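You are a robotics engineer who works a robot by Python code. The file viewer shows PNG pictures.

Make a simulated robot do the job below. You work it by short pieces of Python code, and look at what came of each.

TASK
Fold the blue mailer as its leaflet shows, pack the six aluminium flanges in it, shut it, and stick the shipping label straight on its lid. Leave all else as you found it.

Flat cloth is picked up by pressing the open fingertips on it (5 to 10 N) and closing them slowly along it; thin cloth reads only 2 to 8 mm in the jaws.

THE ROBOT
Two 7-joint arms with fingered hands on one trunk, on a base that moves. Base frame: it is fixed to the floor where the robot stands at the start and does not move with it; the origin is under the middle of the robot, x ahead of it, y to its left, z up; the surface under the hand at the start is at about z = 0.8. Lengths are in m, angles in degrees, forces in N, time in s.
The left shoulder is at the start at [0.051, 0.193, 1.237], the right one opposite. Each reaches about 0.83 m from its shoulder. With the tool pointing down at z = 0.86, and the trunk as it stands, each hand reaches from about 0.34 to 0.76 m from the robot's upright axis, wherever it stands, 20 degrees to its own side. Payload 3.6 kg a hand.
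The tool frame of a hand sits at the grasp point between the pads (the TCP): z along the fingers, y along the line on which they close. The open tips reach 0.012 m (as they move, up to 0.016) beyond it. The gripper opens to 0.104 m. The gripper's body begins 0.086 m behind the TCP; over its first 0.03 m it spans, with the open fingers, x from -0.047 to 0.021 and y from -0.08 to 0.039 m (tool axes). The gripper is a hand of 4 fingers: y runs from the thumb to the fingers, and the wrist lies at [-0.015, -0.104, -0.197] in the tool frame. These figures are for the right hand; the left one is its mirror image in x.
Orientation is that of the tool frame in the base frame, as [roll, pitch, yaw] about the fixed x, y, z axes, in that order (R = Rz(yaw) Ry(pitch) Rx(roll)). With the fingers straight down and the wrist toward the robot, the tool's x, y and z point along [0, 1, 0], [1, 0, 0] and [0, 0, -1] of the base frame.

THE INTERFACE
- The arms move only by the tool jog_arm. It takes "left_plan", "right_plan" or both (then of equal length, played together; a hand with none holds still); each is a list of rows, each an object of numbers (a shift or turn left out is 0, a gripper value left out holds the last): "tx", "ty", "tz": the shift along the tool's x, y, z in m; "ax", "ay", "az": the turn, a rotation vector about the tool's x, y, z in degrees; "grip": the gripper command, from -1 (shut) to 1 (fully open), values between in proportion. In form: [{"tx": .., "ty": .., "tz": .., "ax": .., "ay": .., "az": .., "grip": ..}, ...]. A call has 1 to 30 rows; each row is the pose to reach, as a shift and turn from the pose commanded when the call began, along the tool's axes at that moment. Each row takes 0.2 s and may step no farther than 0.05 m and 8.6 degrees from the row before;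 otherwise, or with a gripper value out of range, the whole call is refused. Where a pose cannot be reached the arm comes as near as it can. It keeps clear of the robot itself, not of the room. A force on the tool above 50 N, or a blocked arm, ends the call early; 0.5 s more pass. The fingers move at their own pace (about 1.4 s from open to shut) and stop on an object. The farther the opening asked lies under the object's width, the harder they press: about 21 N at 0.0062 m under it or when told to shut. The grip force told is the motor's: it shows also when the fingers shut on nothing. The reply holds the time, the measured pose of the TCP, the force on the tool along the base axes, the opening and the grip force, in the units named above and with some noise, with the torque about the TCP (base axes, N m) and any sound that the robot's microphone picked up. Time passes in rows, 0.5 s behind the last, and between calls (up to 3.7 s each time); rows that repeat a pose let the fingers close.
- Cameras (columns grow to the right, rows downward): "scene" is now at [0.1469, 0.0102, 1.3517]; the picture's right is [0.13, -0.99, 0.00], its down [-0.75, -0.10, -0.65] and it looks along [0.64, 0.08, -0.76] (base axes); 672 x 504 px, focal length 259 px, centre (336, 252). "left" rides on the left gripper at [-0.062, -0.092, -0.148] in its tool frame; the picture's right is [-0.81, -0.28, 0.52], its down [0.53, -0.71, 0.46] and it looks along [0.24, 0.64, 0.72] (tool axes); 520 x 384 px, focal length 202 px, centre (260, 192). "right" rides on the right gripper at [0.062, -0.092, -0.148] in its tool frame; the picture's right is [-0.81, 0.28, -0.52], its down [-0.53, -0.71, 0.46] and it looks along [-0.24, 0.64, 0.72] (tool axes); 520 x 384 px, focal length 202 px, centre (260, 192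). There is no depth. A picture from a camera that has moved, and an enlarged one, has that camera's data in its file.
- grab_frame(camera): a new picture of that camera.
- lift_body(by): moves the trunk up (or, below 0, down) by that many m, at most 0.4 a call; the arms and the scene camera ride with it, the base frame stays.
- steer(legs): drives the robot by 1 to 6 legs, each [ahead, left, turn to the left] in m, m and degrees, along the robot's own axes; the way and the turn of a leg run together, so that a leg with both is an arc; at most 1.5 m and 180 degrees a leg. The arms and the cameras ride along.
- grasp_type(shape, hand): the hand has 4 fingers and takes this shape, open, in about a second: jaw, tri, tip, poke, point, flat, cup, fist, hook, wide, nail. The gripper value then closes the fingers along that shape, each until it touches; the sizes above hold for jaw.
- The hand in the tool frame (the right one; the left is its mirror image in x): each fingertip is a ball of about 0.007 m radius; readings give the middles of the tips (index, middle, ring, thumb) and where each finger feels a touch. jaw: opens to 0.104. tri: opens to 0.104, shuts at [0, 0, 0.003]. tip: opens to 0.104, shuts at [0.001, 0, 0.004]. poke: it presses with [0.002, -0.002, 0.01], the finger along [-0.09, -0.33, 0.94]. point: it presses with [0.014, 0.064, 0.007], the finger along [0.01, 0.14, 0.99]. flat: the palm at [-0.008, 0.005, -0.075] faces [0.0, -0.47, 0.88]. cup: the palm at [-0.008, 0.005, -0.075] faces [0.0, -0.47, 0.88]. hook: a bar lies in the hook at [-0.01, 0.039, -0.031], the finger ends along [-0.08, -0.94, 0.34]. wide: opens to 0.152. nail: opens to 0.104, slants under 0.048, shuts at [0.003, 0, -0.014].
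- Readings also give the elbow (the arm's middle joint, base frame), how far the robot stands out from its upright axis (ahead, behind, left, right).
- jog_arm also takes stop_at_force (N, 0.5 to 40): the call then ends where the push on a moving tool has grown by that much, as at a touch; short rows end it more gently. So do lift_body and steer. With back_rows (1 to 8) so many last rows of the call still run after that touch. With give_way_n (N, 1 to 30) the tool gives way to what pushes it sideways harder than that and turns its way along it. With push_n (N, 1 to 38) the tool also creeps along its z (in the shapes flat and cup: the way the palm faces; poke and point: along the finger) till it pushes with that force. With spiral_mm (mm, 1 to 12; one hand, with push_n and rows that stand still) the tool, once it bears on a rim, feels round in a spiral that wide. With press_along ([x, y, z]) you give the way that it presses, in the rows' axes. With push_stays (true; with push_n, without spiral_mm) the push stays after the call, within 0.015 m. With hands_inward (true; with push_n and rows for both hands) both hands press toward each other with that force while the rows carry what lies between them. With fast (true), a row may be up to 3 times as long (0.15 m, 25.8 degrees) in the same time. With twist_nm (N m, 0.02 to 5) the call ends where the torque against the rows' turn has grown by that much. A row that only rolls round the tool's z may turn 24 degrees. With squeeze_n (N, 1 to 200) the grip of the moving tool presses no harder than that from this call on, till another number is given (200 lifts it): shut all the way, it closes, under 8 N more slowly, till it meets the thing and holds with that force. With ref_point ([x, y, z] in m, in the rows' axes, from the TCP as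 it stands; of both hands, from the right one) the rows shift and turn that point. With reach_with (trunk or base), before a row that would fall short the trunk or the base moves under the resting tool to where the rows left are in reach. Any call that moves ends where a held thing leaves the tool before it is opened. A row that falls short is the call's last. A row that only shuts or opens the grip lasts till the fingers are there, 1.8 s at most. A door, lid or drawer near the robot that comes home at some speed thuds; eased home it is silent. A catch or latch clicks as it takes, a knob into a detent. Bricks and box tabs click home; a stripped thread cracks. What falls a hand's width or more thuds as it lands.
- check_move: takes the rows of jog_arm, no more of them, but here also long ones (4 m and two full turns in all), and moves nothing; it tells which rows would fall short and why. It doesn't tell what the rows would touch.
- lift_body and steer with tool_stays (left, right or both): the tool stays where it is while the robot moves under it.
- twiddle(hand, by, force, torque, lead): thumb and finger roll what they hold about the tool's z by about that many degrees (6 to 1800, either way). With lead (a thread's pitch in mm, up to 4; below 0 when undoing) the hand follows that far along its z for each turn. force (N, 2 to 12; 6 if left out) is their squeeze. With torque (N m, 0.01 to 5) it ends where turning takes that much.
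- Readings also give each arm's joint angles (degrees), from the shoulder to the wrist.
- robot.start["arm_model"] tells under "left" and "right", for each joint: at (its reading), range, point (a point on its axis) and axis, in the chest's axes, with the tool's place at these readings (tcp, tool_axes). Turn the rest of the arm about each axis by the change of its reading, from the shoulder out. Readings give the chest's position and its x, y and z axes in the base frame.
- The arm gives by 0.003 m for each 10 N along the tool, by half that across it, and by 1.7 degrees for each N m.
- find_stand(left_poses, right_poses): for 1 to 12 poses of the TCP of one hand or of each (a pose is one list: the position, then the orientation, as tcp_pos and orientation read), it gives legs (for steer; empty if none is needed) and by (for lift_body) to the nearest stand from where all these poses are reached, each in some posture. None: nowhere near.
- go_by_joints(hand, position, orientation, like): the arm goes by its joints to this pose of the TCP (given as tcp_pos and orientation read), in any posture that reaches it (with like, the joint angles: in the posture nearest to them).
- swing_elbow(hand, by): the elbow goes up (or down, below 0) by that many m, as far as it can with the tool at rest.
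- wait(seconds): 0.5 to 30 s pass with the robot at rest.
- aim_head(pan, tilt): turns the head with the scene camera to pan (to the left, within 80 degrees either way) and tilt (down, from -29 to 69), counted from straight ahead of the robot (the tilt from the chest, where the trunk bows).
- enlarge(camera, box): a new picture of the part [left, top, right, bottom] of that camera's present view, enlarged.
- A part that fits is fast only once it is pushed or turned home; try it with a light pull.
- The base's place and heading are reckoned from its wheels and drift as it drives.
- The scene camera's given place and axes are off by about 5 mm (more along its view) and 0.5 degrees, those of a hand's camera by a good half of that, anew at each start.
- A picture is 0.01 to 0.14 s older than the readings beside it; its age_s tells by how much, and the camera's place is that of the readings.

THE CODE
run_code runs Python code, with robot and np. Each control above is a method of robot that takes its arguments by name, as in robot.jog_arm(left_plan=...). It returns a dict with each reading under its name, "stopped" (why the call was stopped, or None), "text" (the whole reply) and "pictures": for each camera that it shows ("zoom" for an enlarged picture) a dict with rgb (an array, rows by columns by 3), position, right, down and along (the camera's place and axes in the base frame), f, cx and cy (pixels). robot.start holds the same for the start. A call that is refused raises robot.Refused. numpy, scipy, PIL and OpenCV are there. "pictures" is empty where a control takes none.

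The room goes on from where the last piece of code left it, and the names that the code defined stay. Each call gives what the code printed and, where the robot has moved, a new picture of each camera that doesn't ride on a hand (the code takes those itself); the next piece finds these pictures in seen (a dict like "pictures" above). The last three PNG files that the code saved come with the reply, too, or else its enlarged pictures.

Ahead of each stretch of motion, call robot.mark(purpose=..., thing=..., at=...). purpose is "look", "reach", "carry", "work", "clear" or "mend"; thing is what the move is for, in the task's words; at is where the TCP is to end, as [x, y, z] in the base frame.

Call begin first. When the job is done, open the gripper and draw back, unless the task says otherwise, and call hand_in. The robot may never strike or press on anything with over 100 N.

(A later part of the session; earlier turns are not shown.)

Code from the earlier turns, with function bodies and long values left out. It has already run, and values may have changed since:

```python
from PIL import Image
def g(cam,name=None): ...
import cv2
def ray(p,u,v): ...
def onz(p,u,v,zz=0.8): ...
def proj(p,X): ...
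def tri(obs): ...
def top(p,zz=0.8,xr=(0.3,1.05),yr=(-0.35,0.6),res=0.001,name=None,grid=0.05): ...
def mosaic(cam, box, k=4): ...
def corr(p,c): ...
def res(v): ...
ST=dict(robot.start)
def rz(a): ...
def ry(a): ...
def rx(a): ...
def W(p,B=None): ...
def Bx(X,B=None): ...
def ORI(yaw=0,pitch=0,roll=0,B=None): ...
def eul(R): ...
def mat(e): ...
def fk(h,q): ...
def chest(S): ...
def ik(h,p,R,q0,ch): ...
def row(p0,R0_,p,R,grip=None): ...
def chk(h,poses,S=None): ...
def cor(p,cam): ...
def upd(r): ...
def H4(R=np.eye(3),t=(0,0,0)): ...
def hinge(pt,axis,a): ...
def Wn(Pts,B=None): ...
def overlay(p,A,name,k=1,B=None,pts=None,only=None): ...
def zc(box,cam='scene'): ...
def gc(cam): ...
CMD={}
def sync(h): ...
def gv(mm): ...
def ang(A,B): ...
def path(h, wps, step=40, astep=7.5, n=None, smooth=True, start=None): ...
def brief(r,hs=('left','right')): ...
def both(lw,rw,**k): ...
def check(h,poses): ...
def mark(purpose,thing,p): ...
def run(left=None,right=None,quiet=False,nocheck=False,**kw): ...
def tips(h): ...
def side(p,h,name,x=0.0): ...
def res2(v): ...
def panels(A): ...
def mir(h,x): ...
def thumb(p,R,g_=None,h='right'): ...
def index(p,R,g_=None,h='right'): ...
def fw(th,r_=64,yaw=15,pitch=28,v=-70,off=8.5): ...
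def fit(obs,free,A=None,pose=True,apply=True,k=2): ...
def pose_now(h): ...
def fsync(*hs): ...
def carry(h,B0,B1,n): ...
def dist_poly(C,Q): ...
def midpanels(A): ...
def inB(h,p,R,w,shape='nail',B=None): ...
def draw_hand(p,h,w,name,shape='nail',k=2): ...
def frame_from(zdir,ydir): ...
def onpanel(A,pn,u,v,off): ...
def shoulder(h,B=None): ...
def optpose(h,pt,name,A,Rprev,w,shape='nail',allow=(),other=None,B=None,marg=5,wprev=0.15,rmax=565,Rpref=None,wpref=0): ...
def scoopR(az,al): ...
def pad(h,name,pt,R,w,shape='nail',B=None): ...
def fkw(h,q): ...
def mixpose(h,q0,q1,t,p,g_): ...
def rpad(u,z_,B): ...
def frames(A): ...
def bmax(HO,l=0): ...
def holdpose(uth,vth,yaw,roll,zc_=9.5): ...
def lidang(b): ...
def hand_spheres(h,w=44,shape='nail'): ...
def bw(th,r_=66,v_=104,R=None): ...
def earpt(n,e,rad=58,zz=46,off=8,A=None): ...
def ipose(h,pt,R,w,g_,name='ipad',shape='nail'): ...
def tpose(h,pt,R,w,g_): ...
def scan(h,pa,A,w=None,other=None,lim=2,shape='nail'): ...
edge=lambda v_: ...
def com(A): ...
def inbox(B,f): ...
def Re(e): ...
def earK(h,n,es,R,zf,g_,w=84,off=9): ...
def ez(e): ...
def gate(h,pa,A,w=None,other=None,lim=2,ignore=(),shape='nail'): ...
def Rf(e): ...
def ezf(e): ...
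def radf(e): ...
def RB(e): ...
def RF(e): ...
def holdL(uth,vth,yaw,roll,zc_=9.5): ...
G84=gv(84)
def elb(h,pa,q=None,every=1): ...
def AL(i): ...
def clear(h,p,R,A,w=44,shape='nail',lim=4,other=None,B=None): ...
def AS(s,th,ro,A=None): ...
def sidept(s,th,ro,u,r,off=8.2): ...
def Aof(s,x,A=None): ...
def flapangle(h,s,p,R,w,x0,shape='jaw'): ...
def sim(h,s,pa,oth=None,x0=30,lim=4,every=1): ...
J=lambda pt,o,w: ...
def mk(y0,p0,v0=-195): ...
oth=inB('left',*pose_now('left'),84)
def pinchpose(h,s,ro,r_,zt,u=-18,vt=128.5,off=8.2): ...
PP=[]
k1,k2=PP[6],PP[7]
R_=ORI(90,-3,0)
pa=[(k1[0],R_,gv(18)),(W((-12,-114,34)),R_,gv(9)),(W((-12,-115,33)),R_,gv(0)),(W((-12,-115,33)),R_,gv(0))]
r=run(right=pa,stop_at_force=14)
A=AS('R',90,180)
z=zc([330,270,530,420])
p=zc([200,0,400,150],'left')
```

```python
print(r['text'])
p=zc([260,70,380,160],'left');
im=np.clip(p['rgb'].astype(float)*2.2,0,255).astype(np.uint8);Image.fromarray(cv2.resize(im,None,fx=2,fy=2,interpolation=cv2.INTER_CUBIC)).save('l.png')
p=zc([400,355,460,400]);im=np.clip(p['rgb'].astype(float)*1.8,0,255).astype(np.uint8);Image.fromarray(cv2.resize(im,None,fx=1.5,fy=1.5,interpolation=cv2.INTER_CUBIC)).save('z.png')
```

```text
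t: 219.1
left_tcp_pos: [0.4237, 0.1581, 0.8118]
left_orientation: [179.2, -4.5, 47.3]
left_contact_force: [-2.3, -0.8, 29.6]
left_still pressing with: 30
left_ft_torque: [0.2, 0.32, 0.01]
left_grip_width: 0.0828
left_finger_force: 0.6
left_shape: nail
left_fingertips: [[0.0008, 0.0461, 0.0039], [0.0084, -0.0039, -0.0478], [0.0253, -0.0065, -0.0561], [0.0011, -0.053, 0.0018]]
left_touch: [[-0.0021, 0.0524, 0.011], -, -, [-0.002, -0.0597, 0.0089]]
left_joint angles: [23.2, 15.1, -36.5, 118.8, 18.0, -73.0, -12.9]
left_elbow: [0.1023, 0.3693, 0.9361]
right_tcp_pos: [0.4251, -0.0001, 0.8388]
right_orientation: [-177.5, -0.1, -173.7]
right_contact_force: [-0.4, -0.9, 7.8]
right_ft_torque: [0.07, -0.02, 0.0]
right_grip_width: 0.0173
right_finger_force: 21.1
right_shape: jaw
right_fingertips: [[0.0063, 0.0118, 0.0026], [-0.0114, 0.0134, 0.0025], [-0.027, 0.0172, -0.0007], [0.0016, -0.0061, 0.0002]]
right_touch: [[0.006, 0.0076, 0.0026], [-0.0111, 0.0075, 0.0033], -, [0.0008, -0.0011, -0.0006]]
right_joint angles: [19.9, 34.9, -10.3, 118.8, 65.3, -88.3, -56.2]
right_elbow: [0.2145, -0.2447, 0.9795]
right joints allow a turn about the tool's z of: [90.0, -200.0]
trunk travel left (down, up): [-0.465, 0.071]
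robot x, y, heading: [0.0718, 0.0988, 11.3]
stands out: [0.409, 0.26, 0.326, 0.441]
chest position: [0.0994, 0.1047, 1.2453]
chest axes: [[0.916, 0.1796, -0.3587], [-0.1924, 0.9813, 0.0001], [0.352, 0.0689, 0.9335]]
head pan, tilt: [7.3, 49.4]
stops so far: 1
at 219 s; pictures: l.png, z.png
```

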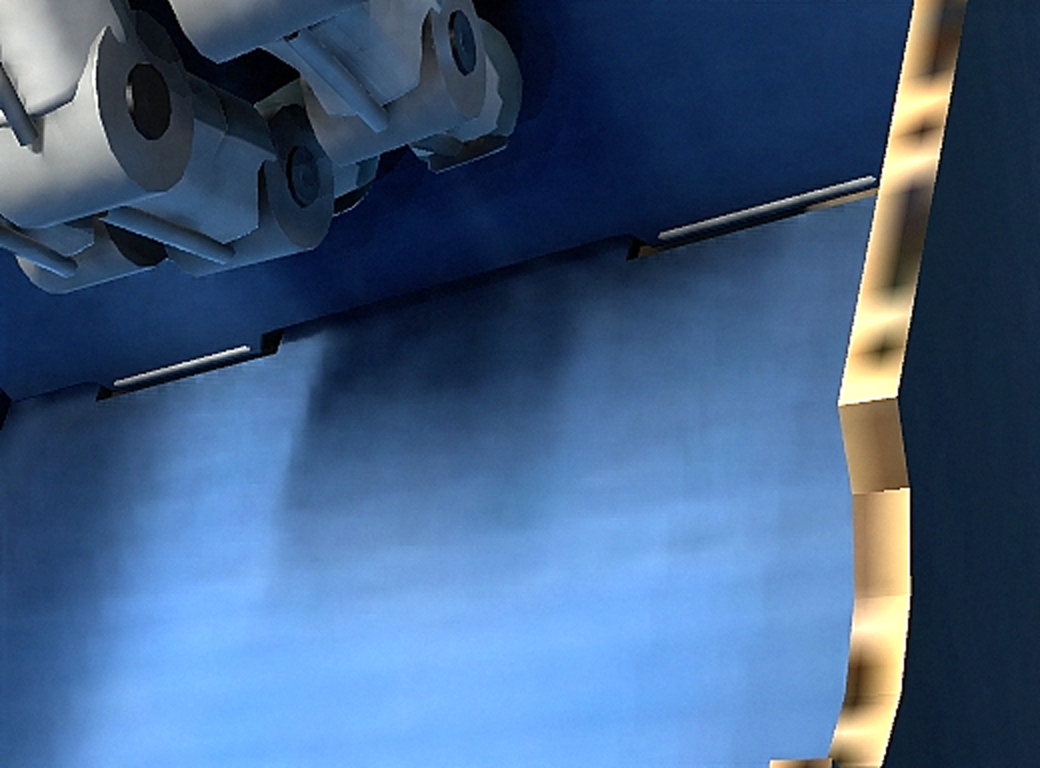

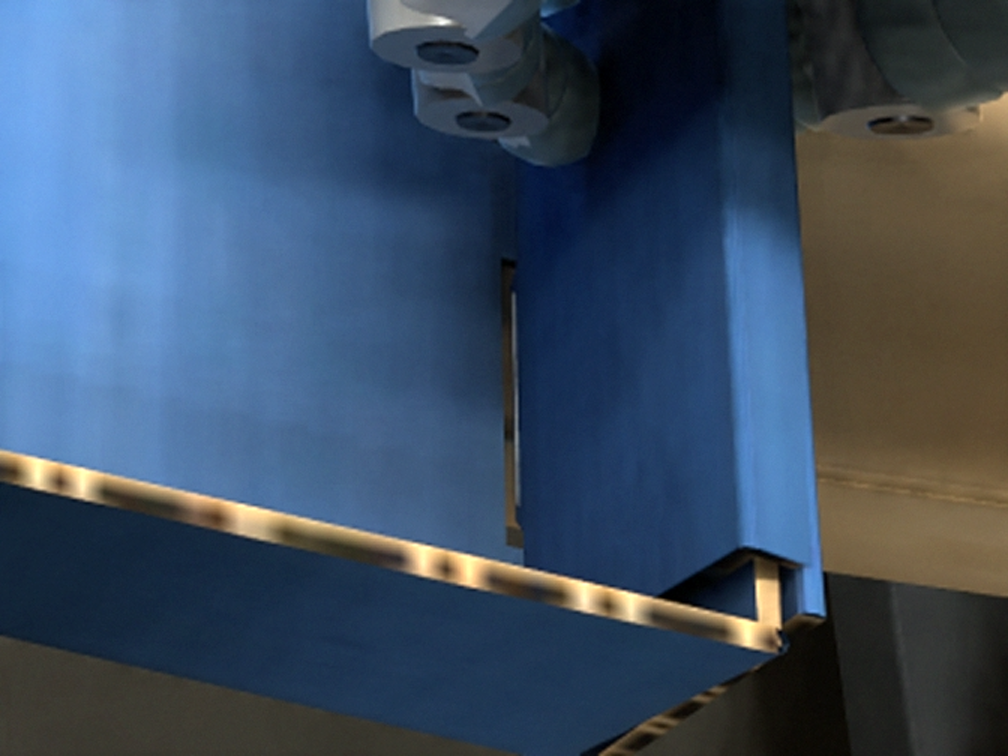

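```python
r=upd(robot.wait(seconds=0.5));print([l for l in r['text'].split('\n') if not l.startswith(('left_','chest','head','trunk','robot'))])
p=zc([358,132,412,172]);Image.fromarray(cv2.resize(p['rgb'],None,fx=1.5,fy=1.5,interpolation=cv2.INTER_CUBIC)).save('z.png')
p=zc([140,150,270,250],'right');im=np.clip(p['rgb'].astype(float)*2.2,0,255).astype(np.uint8);Image.fromarray(cv2.resize(im,None,fx=2,fy=2,interpolation=cv2.INTER_CUBIC)).save('r.png')
p=zc([230,25,290,85],'left');im=np.clip(p['rgb'].astype(float)*2.2,0,255).astype(np.uint8)
p=zc([205,50,275,130],'left');im=np.clip(p['rgb'].astype(float)*3,0,255).astype(np.uint8);Image.fromarray(cv2.resize(im,None,fx=2,fy=2,interpolation=cv2.INTER_CUBIC)).save('l.png')
```

```text
['t: 219.6', 'right_tcp_pos: [0.4249, 0.0001, 0.8392]', 'right_orientation: [-177.5, -0.2, -173.7]', 'right_contact_force: [-1.3, -1.1, 8.2]', 'right_mean force: [-1.01, -2.15, 8.15]', 'right_ft_torque: [0.02, 0.0, -0.03]', 'right_grip_width: 0.0148', 'right_finger_force: 21.3', 'right_shape: jaw', 'right_fingertips: [[0.0063, 0.0118, 0.0026], [-0.0114, 0.0134, 0.0025], [-0.0269, 0.0158, -0.0008], [0.0016, -0.0061, 0.0002]]', 'right_touch: [[0.0056, 0.0084, 0.0033], [-0.0107, 0.0074, 0.0025], -, [0.0018, -0.0016, 0.0008]]', 'right_joint angles: [20.0, 34.9, -10.3, 118.8, 65.4, -88.3, -56.1]', 'right_elbow: [0.2145, -0.2447, 0.9795]', 'stands out: [0.409, 0.26, 0.325, 0.441]', 'stops so far: 1']
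at 220 s; pictures: scene, z.png, r.png, l.png
```

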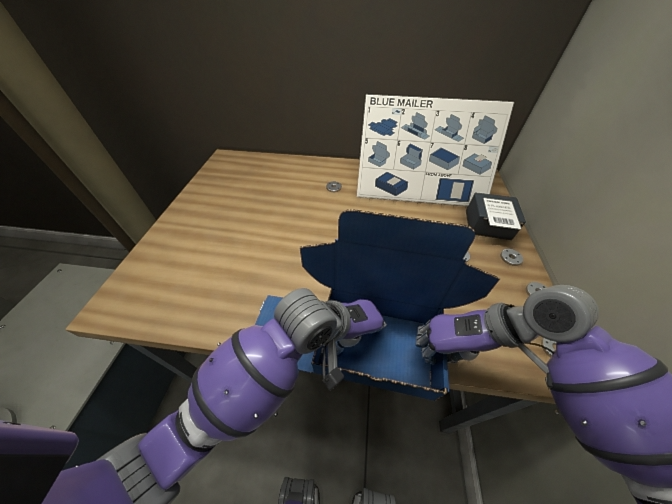

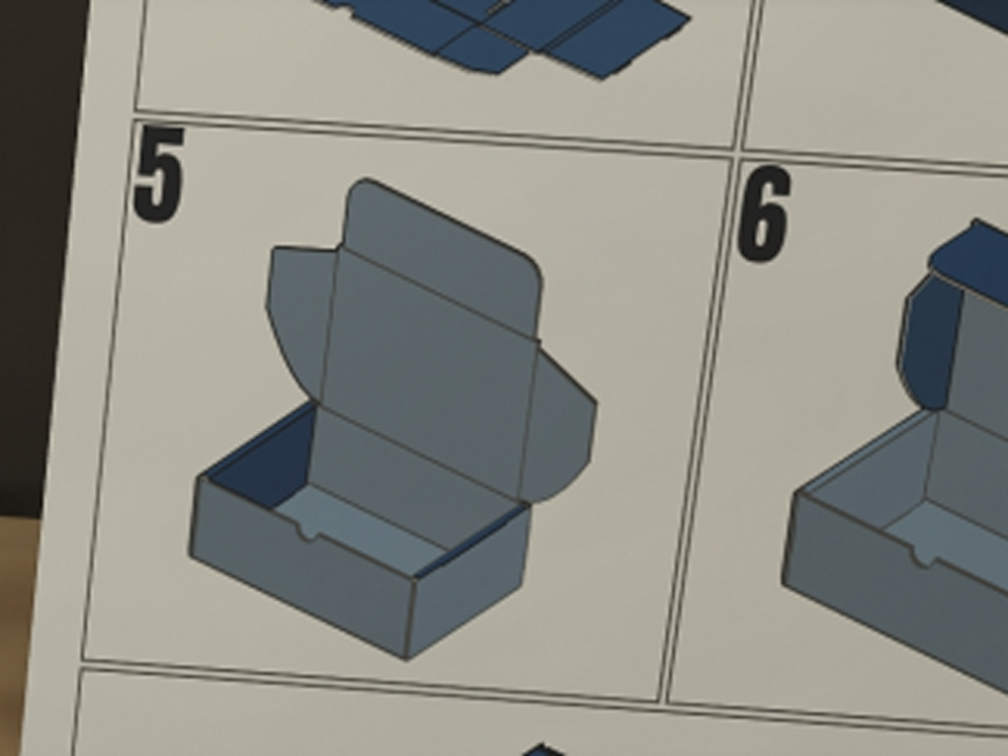

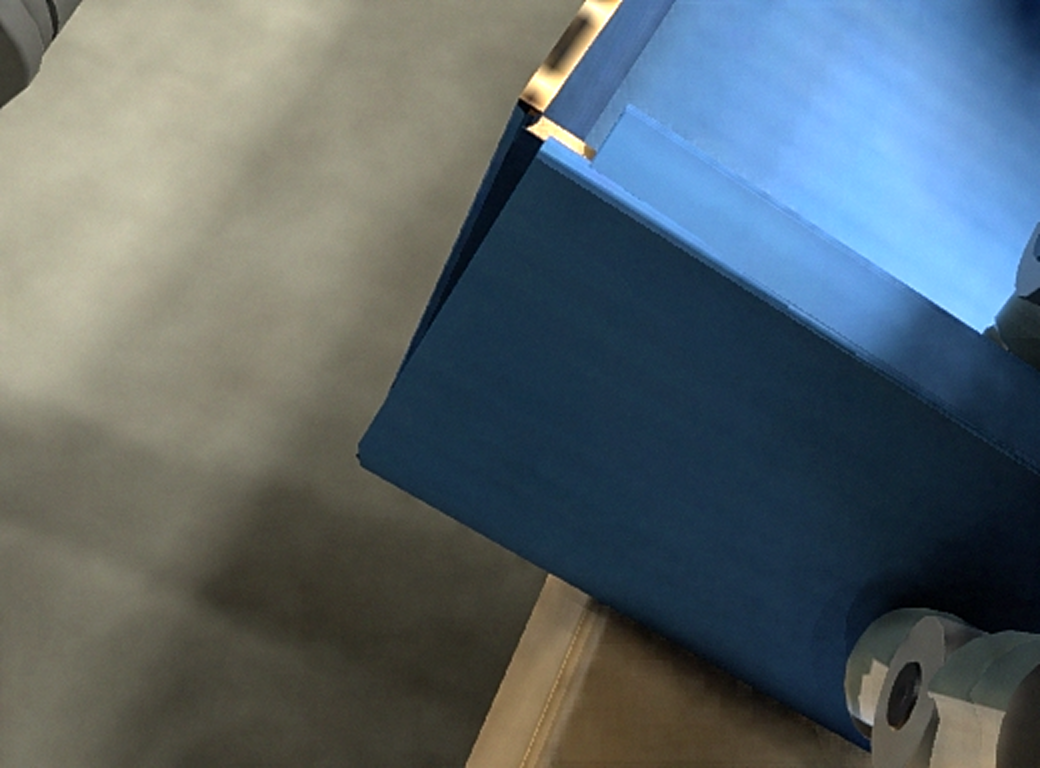

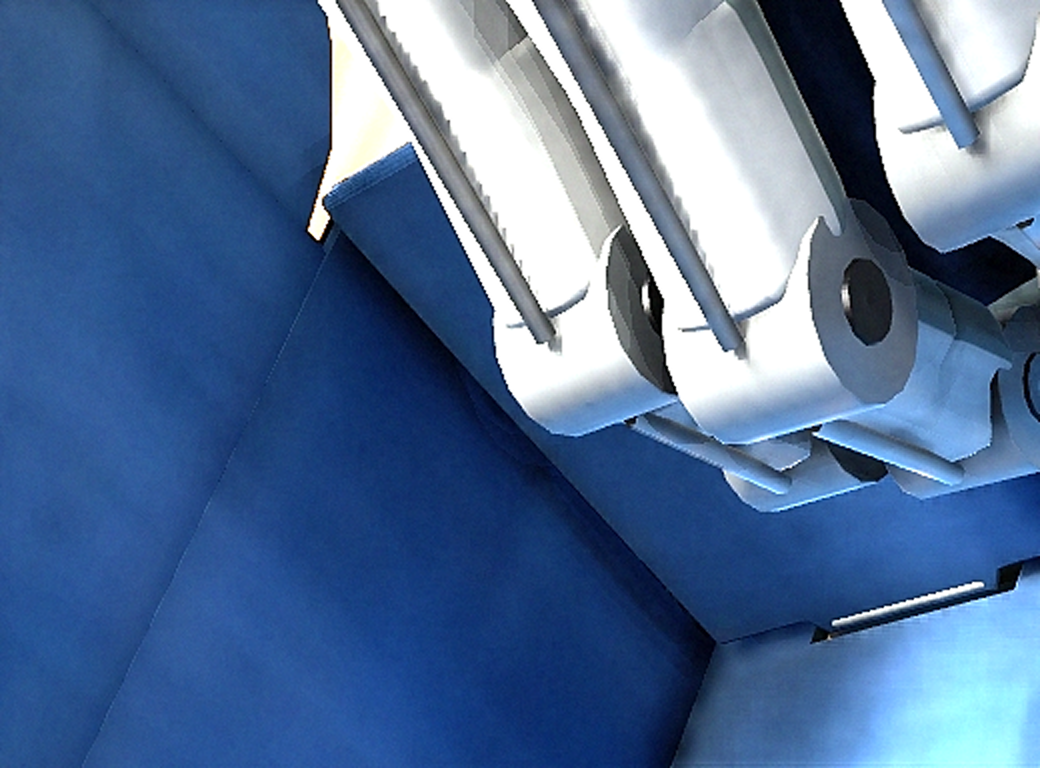

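```python
Z1=zc([425,375,465,405]);R1=zc([185,150,235,187],'right');L1=zc([290,85,370,145],'left')
for p,n,g_ in((Z1,'z.png',1.8),(R1,'r.png',2),(L1,'l.png',2.5)):
    im=np.clip(p['rgb'].astype(float)*g_,0,255).astype(np.uint8);Image.fromarray(cv2.resize(im,None,fx=2,fy=2,interpolation=cv2.INTER_CUBIC)).save(n)
    print(Bx(p['position']).round())
```

```text
[-215.   45.  551.]
[ -75. -201.  189.]
[-109.   63.  150.]
at 220 s; pictures: z.png, r.png, l.png
```

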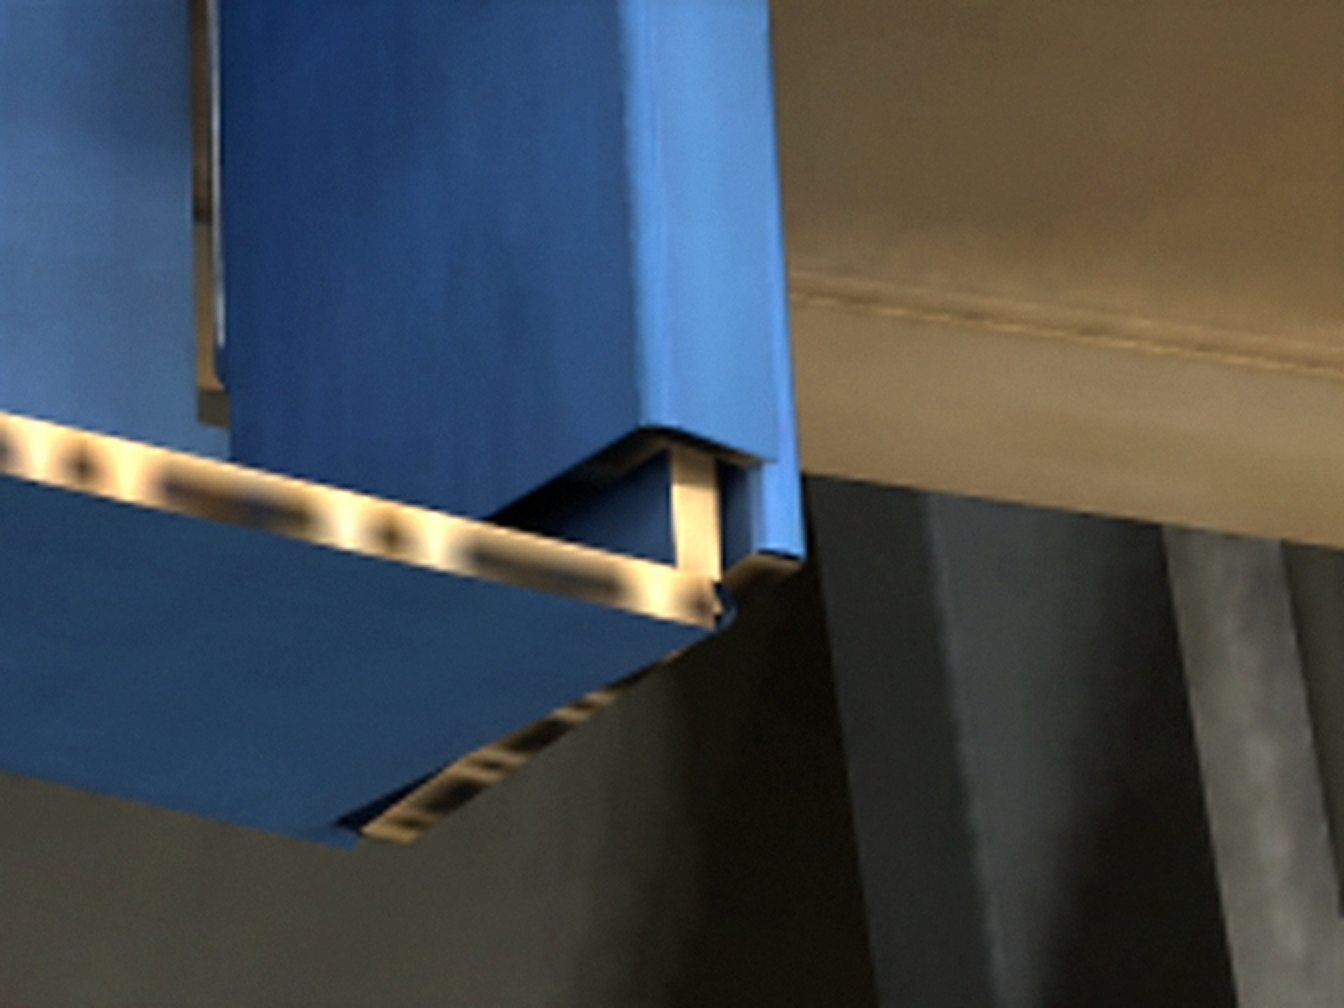

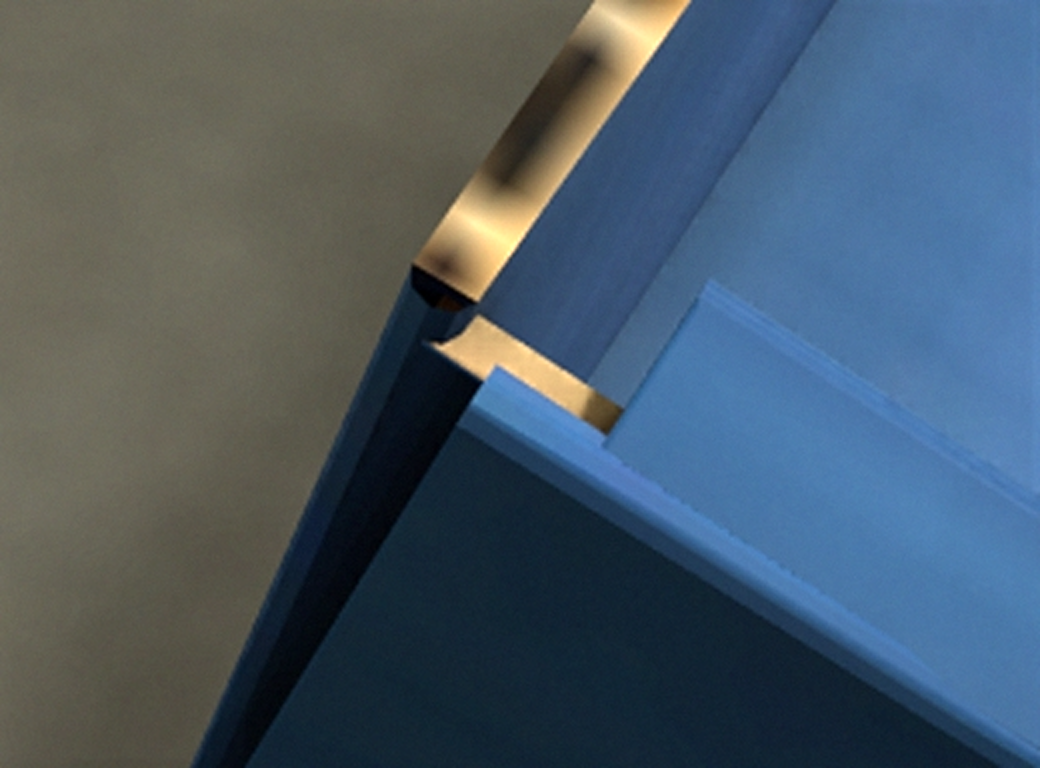

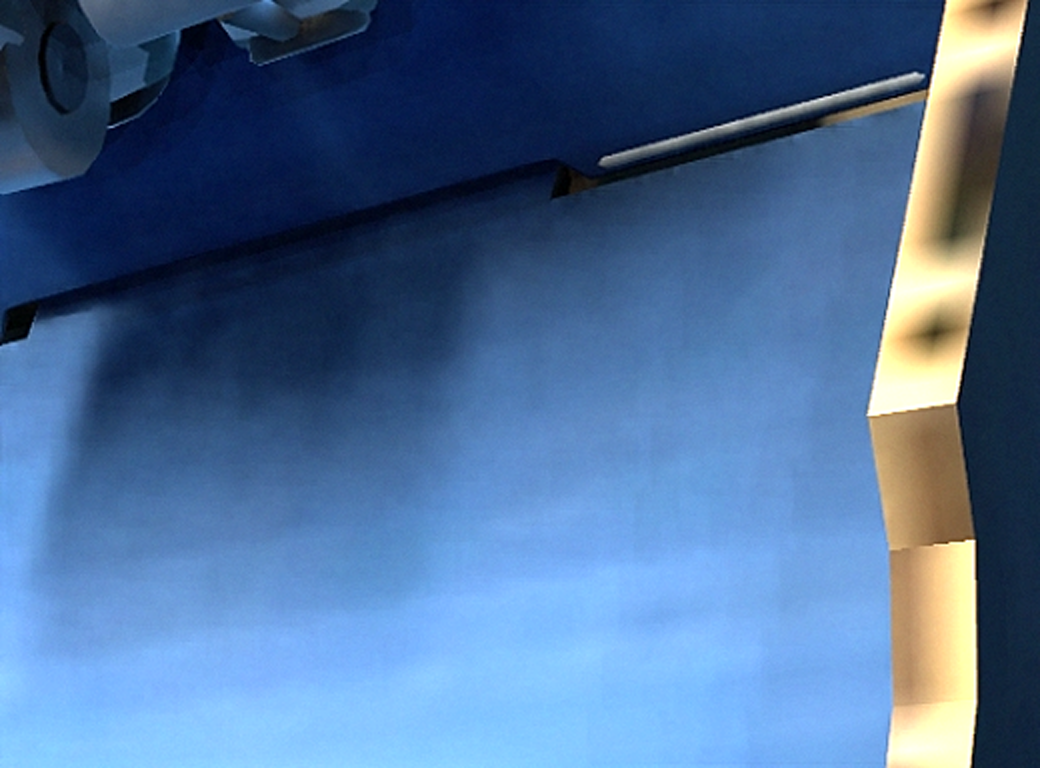

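```python
def snd(r): print('SOUND:',[l for l in r['text'].split('\n') if any(k in l for k in('sound','click','heard','thud','microph'))])
pa=[(W((-12,-115,32)),ORI(90,-7,0),gv(0)),(W((-12,-114.5,31)),ORI(90,-11,0),gv(0)),(W((-12,-114.5,30)),ORI(90,-15,0),gv(0))]
for k in pa: print(clear('right',k[0]+[0,0,.003],k[1],AS('R',90,180),10,'jaw',lim=1,other=oth))
mark('work','blue mailer right inner wall tabs',pa[-1][0])
r=run(right=pa,stop_at_force=18);snd(r)
print(ST['stands out'],ST['left_contact_force'],Bx(tips('right')).round())
def look2():
    global Z1,L1
    Z1=zc([420,370,470,407]);L1=zc([260,70,380,160],'left')
    for p,n,g_ in((Z1,'z.png',1.8),(L1,'l.png',2.5)):
        im=np.clip(p['rgb'].astype(float)*g_,0,255).astype(np.uint8);Image.fromarray(cv2.resize(im,None,fx=2,fy=2,interpolation=cv2.INTER_CUBIC)).save(n)
look2()
```

```text
{'tpad/eFR': 0, 'midpad/eBR': 0, 'ringpad/eBR': -2, 'midpad/iR': 0, 'ringpad/iR': 0, 'ipad/iR': -1}
{'tdist/eFR': 0, 'tprox/eFR': 0, 'tpad/eFR': 0, 'midpad/eBR': 0, 'ringpad/eBR': -2, 'midpad/iR': 0, 'ringpad/iR': 0, 'ipad/iR': -1}
{'tdist/eFR': -1, 'tprox/eFR': -2, 'tpad/eFR': 0, 'midpad/eBR': 0, 'ringpad/eBR': -2, 'tprox/sR': 0, 'midpad/iR': -1, 'ringpad/iR': 0, 'ipad/iR': -1}
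  > right joints allow a turn about the tool's z of: [90.0, -190.0]
  > stops so far: 1
right B [ -11.9 -113.8   34.2] F [-1.3 -0.7 14.4] w 0.0146 gf 21.3 err [0.1 0.7 4.2] 0.7 elb [-226. -326.  172.] {'touch': [[0.0056, 0.0067, 0.0033], [-0.0099, 0.0074, 0.0031], None, [0.0015, -0.0049, -0.0002]]}
SOUND: []
[0.409, 0.26, 0.325, 0.434] [-2.1, -0.5, 28.5] [[ -18. -104.   30.]
 [  -2. -103.   30.]
 [  14.  -99.   31.]
 [ -13. -122.   35.]]
at 221 s; pictures: scene, z.png, l.png
```

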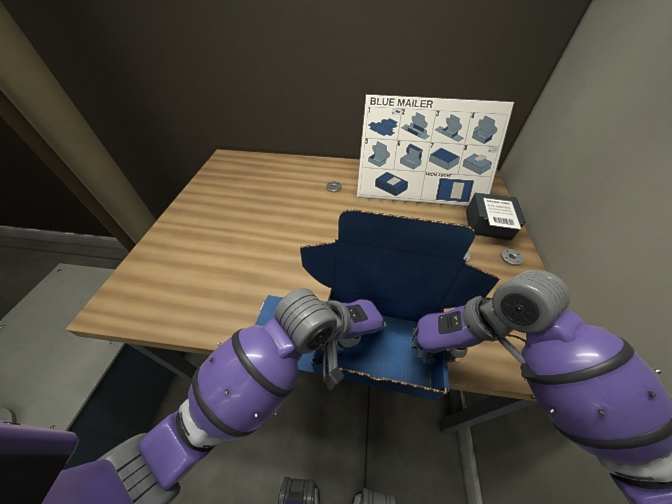

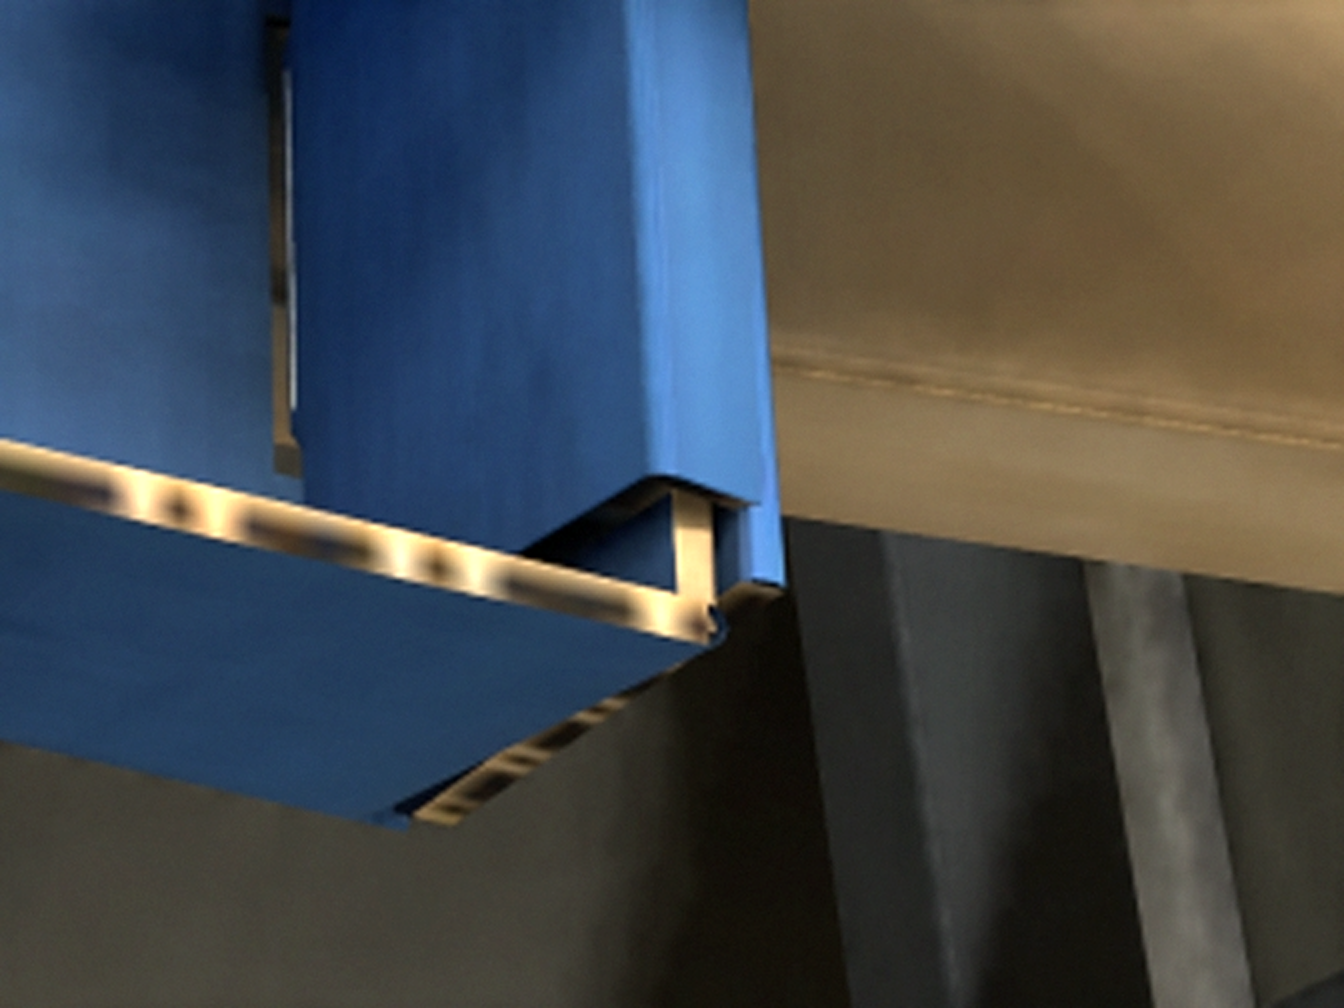

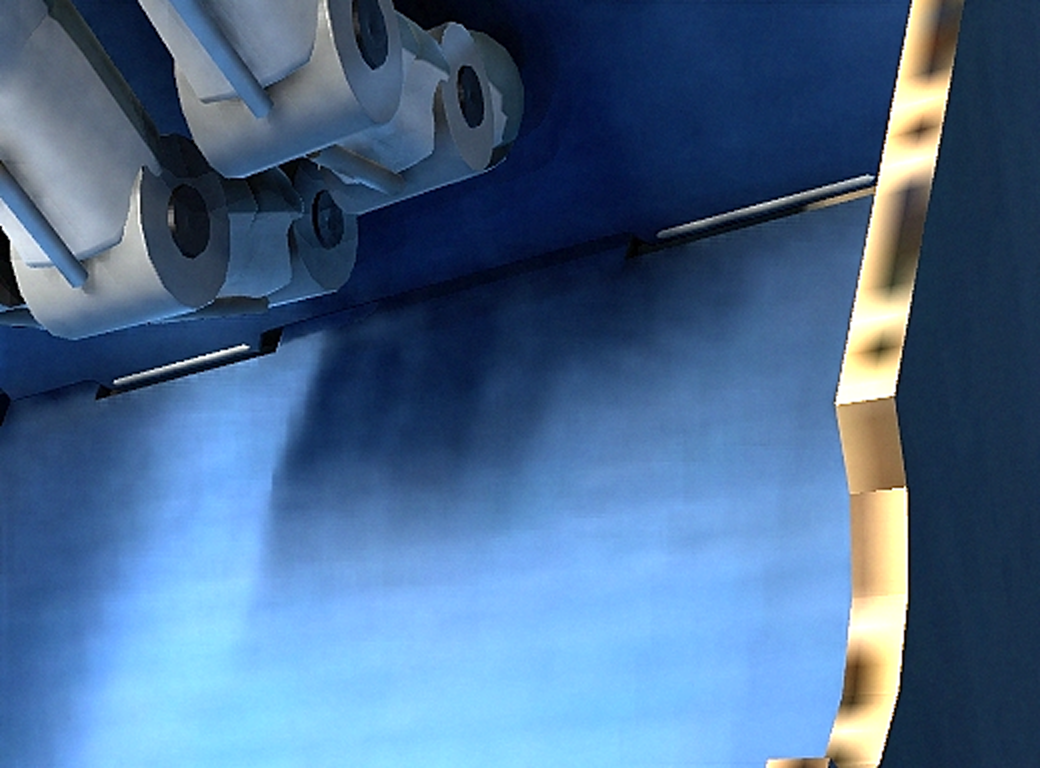

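```python
c=CMD['right']
r=run(right=[(W((-12,-114.5,31.5)),c[1],gv(0))]*4,squeeze_n=6);snd(r)
print(Bx(tips('right')).round(1))
look2()
```

```text
> right joints allow a turn about the tool's z of: [90.0, -190.0]
  > stops so far: 1
right B [ -13.4 -114.1   32.1] F [0.9 1.5 4.6] w 0.0146 gf 6.4 err [-1.4  0.4  0.6] 0.6 elb [-225. -324.  175.] {'mean force': [-0.46, 2.07, 7.61], 'touch': [[0.0063, 0.0069, 0.0039], [-0.0114, 0.0079, 0.0042], None, [0.0002, -0.0029, 0.0002]]}
SOUND: []
[[ -19.3 -102.7   25.3]
 [  -1.8 -102.7   25.1]
 [  14.5 -100.3   28.7]
 [ -13.4 -123.3   33.2]]
at 222 s; pictures: scene, z.png, l.png
```

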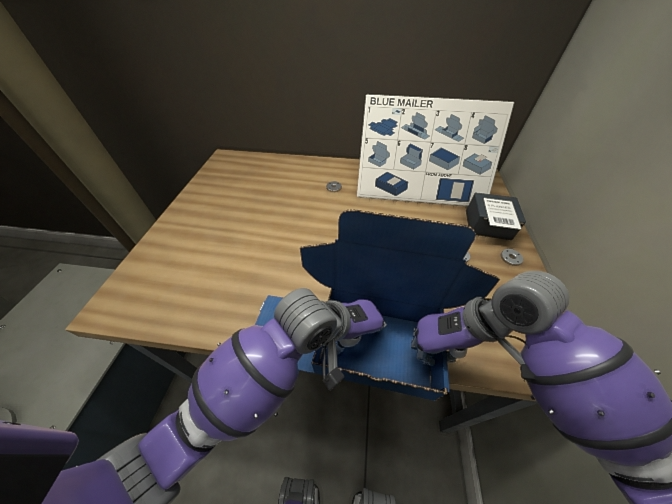

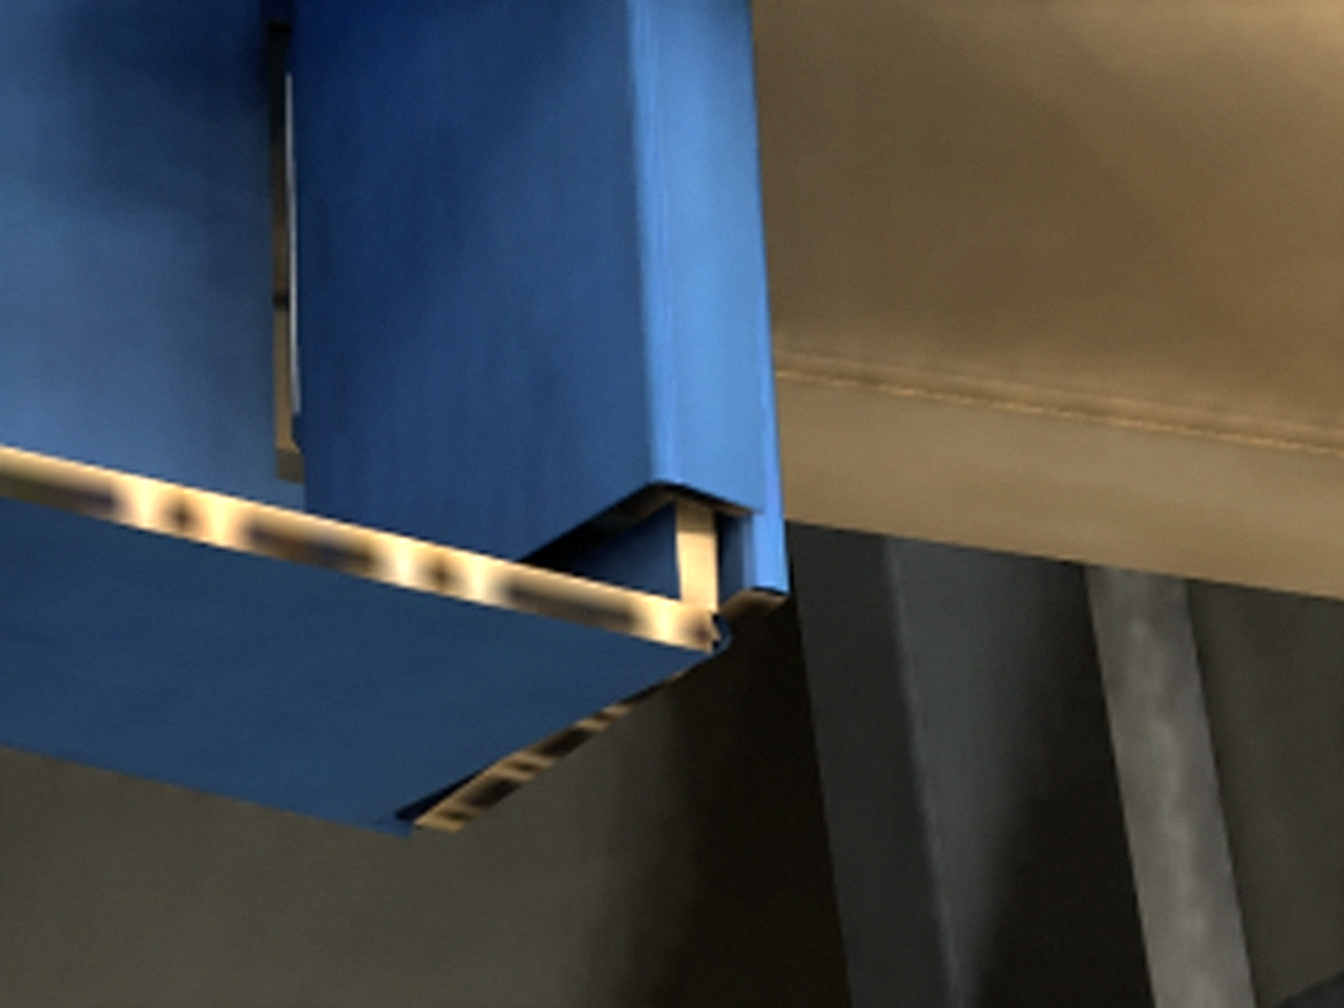

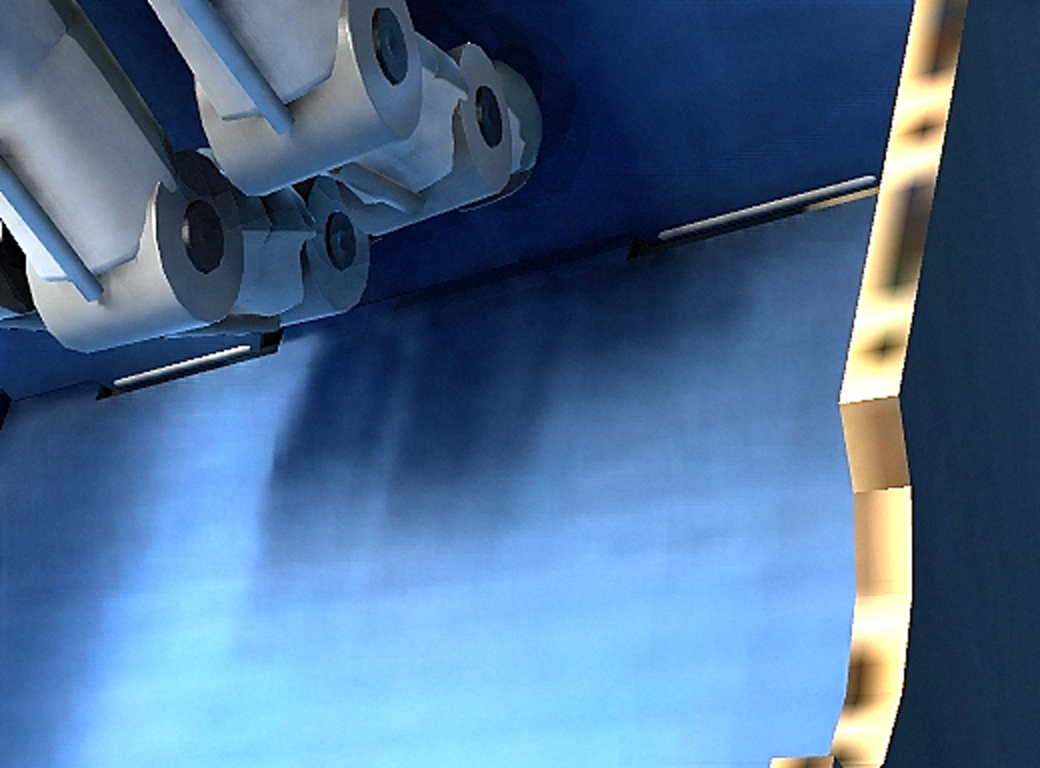

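```python
R_=ORI(90,-10,0)
r=run(right=[(W((-12,-113.5,32)),R_,gv(14)),(W((-12,-113,32)),R_,gv(20)),(W((-12,-113,32)),R_,gv(24))],squeeze_n=200);snd(r)
print(Bx(tips('right')).round(1))
look2()
```

```text
> right joints allow a turn about the tool's z of: [90.0, -200.0]
  > stops so far: 1
right B [ -11.3 -114.8   31.9] F [-0.3  1.3  1. ] w 0.0262 gf 0.1 err [ 0.7 -1.8 -0.1] 0.3 elb [-236. -329.  176.] {'touch': [[0.0057, 0.0124, 0.0048], None, None, None]}
SOUND: []
[[ -17.8  -96.7   26.3]
 [   0.6  -95.7   25.5]
 [  17.   -95.7   28.7]
 [ -11.4 -128.2   33.3]]
at 223 s; pictures: scene, z.png, l.png
```

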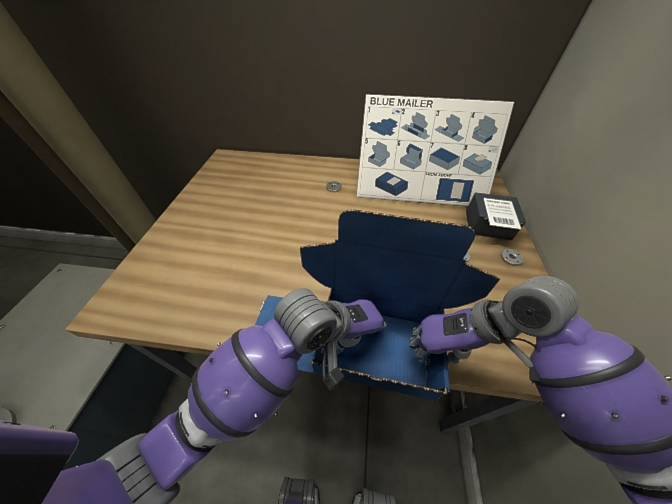

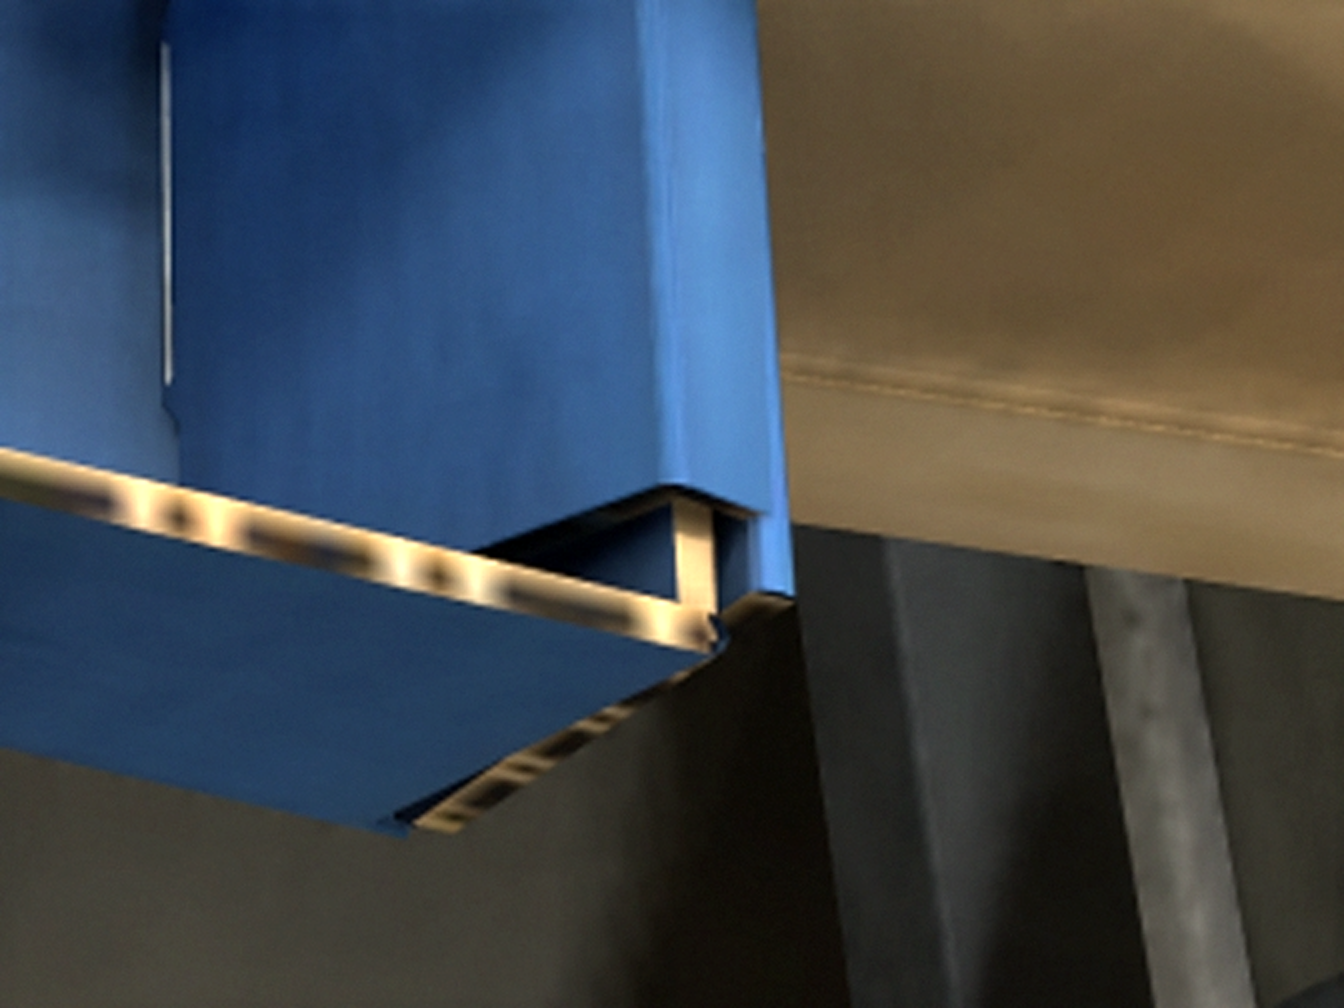

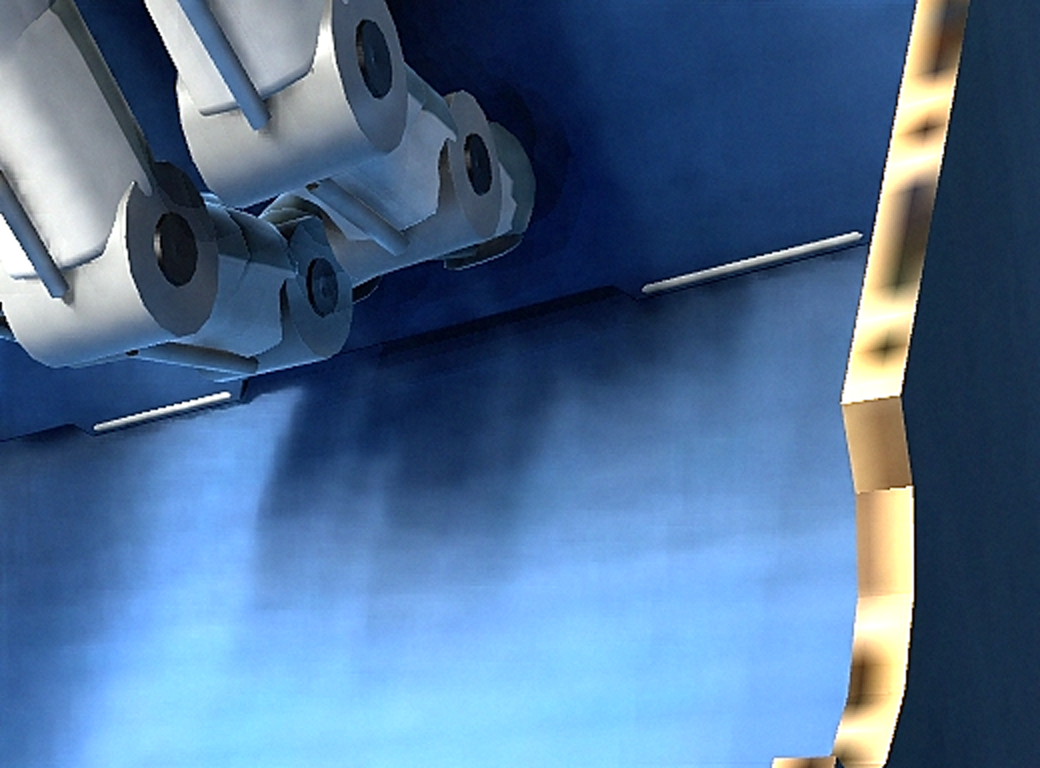

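```python
A180=AS('R',90,180)
kR=(W((12,-114.5,33)),ORI(90,-4,0),gv(0))
othR=inB('right',kR[0],kR[1],10,'jaw')
print(clear('right',kR[0],kR[1],A180,10,'jaw',lim=2))
for yaw,pit in((-50,0),(-40,0),(-30,0),(-40,8)):
  for u in(-40,-48):
    k=ipose('left',(u,-113,85),ORI(yaw,pit,0),84,G84)
    N,C,Rr=inB('left',k[0],k[1],84)
    print(yaw,pit,u,Bx(k[0]).round(),C[N=='tpad'].round(),clear('left',k[0],k[1],A180,84,lim=6,other=othR))
# strip position from the pinched pictures
for px in((668,484),(765,513),(790,594)):
    print(Bx(onz(Z1,px[0]/2,px[1]/2,0.803+.077)).round(1))
print(Bx(onz(Z1,715/2,628/2,0.803+.0735)).round(1))
```

```text
{'midpad/eBR': -1, 'ringpad/eBR': 1, 'ipad/eBR': -3, 'tpad/sR': 2, 'midpad/iR': 0, 'ringpad/iR': 1, 'ipad/iR': 0}
-50 0 -40 [-71. -75.  89.] [[-103.  -37.   86.]] {'ipad/sR': 3, 'ipad/rR': 2, 'ipad/iR': 2, 'ring/other palm': 14}
-50 0 -48 [-79. -75.  89.] [[-111.  -37.   86.]] {'ipad/sR': 3, 'ipad/rR': 2, 'ipad/iR': 2, 'ring/other palm': 22}
-40 0 -40 [-77. -81.  89.] [[-116.  -50.   86.]] {'ipad/sR': 3, 'ipad/rR': 2, 'ipad/iR': 2, 'ring/other palm': 20}
-40 0 -48 [-85. -81.  89.] [[-124.  -50.   86.]] {'ipad/sR': 3, 'ipad/rR': 2, 'ipad/iR': 2}
-30 0 -40 [-82. -88.  89.] [[-125.  -64.   86.]] {'ipad/sR': 3, 'ipad/rR': 2, 'ipad/iR': 2, 'iprox/other palm': 23}
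-30 0 -48 [-90. -88.  89.] [[-133.  -64.   86.]] {'ipad/sR': 3, 'ipad/rR': 2, 'ipad/iR': 2}
-40 8 -40 [-77. -81.  82.] [[-115.  -50.   72.]] {'ipad/sR': 3, 'ipad/rR': 2, 'ipad/iR': 2, 'ring/other palm': 24}
-40 8 -48 [-85. -81.  82.] [[-123.  -50.   72.]] {'ipad/sR': 3, 'ipad/rR': 2, 'ipad/iR': 2}
[ -74.6 -111.    77. ]
[ -75.  -116.7   77. ]
[ -79.4 -117.9   77. ]
[ -81.3 -114.5   73.5]
at 223 s; pictures: none, as the robot has not moved
```

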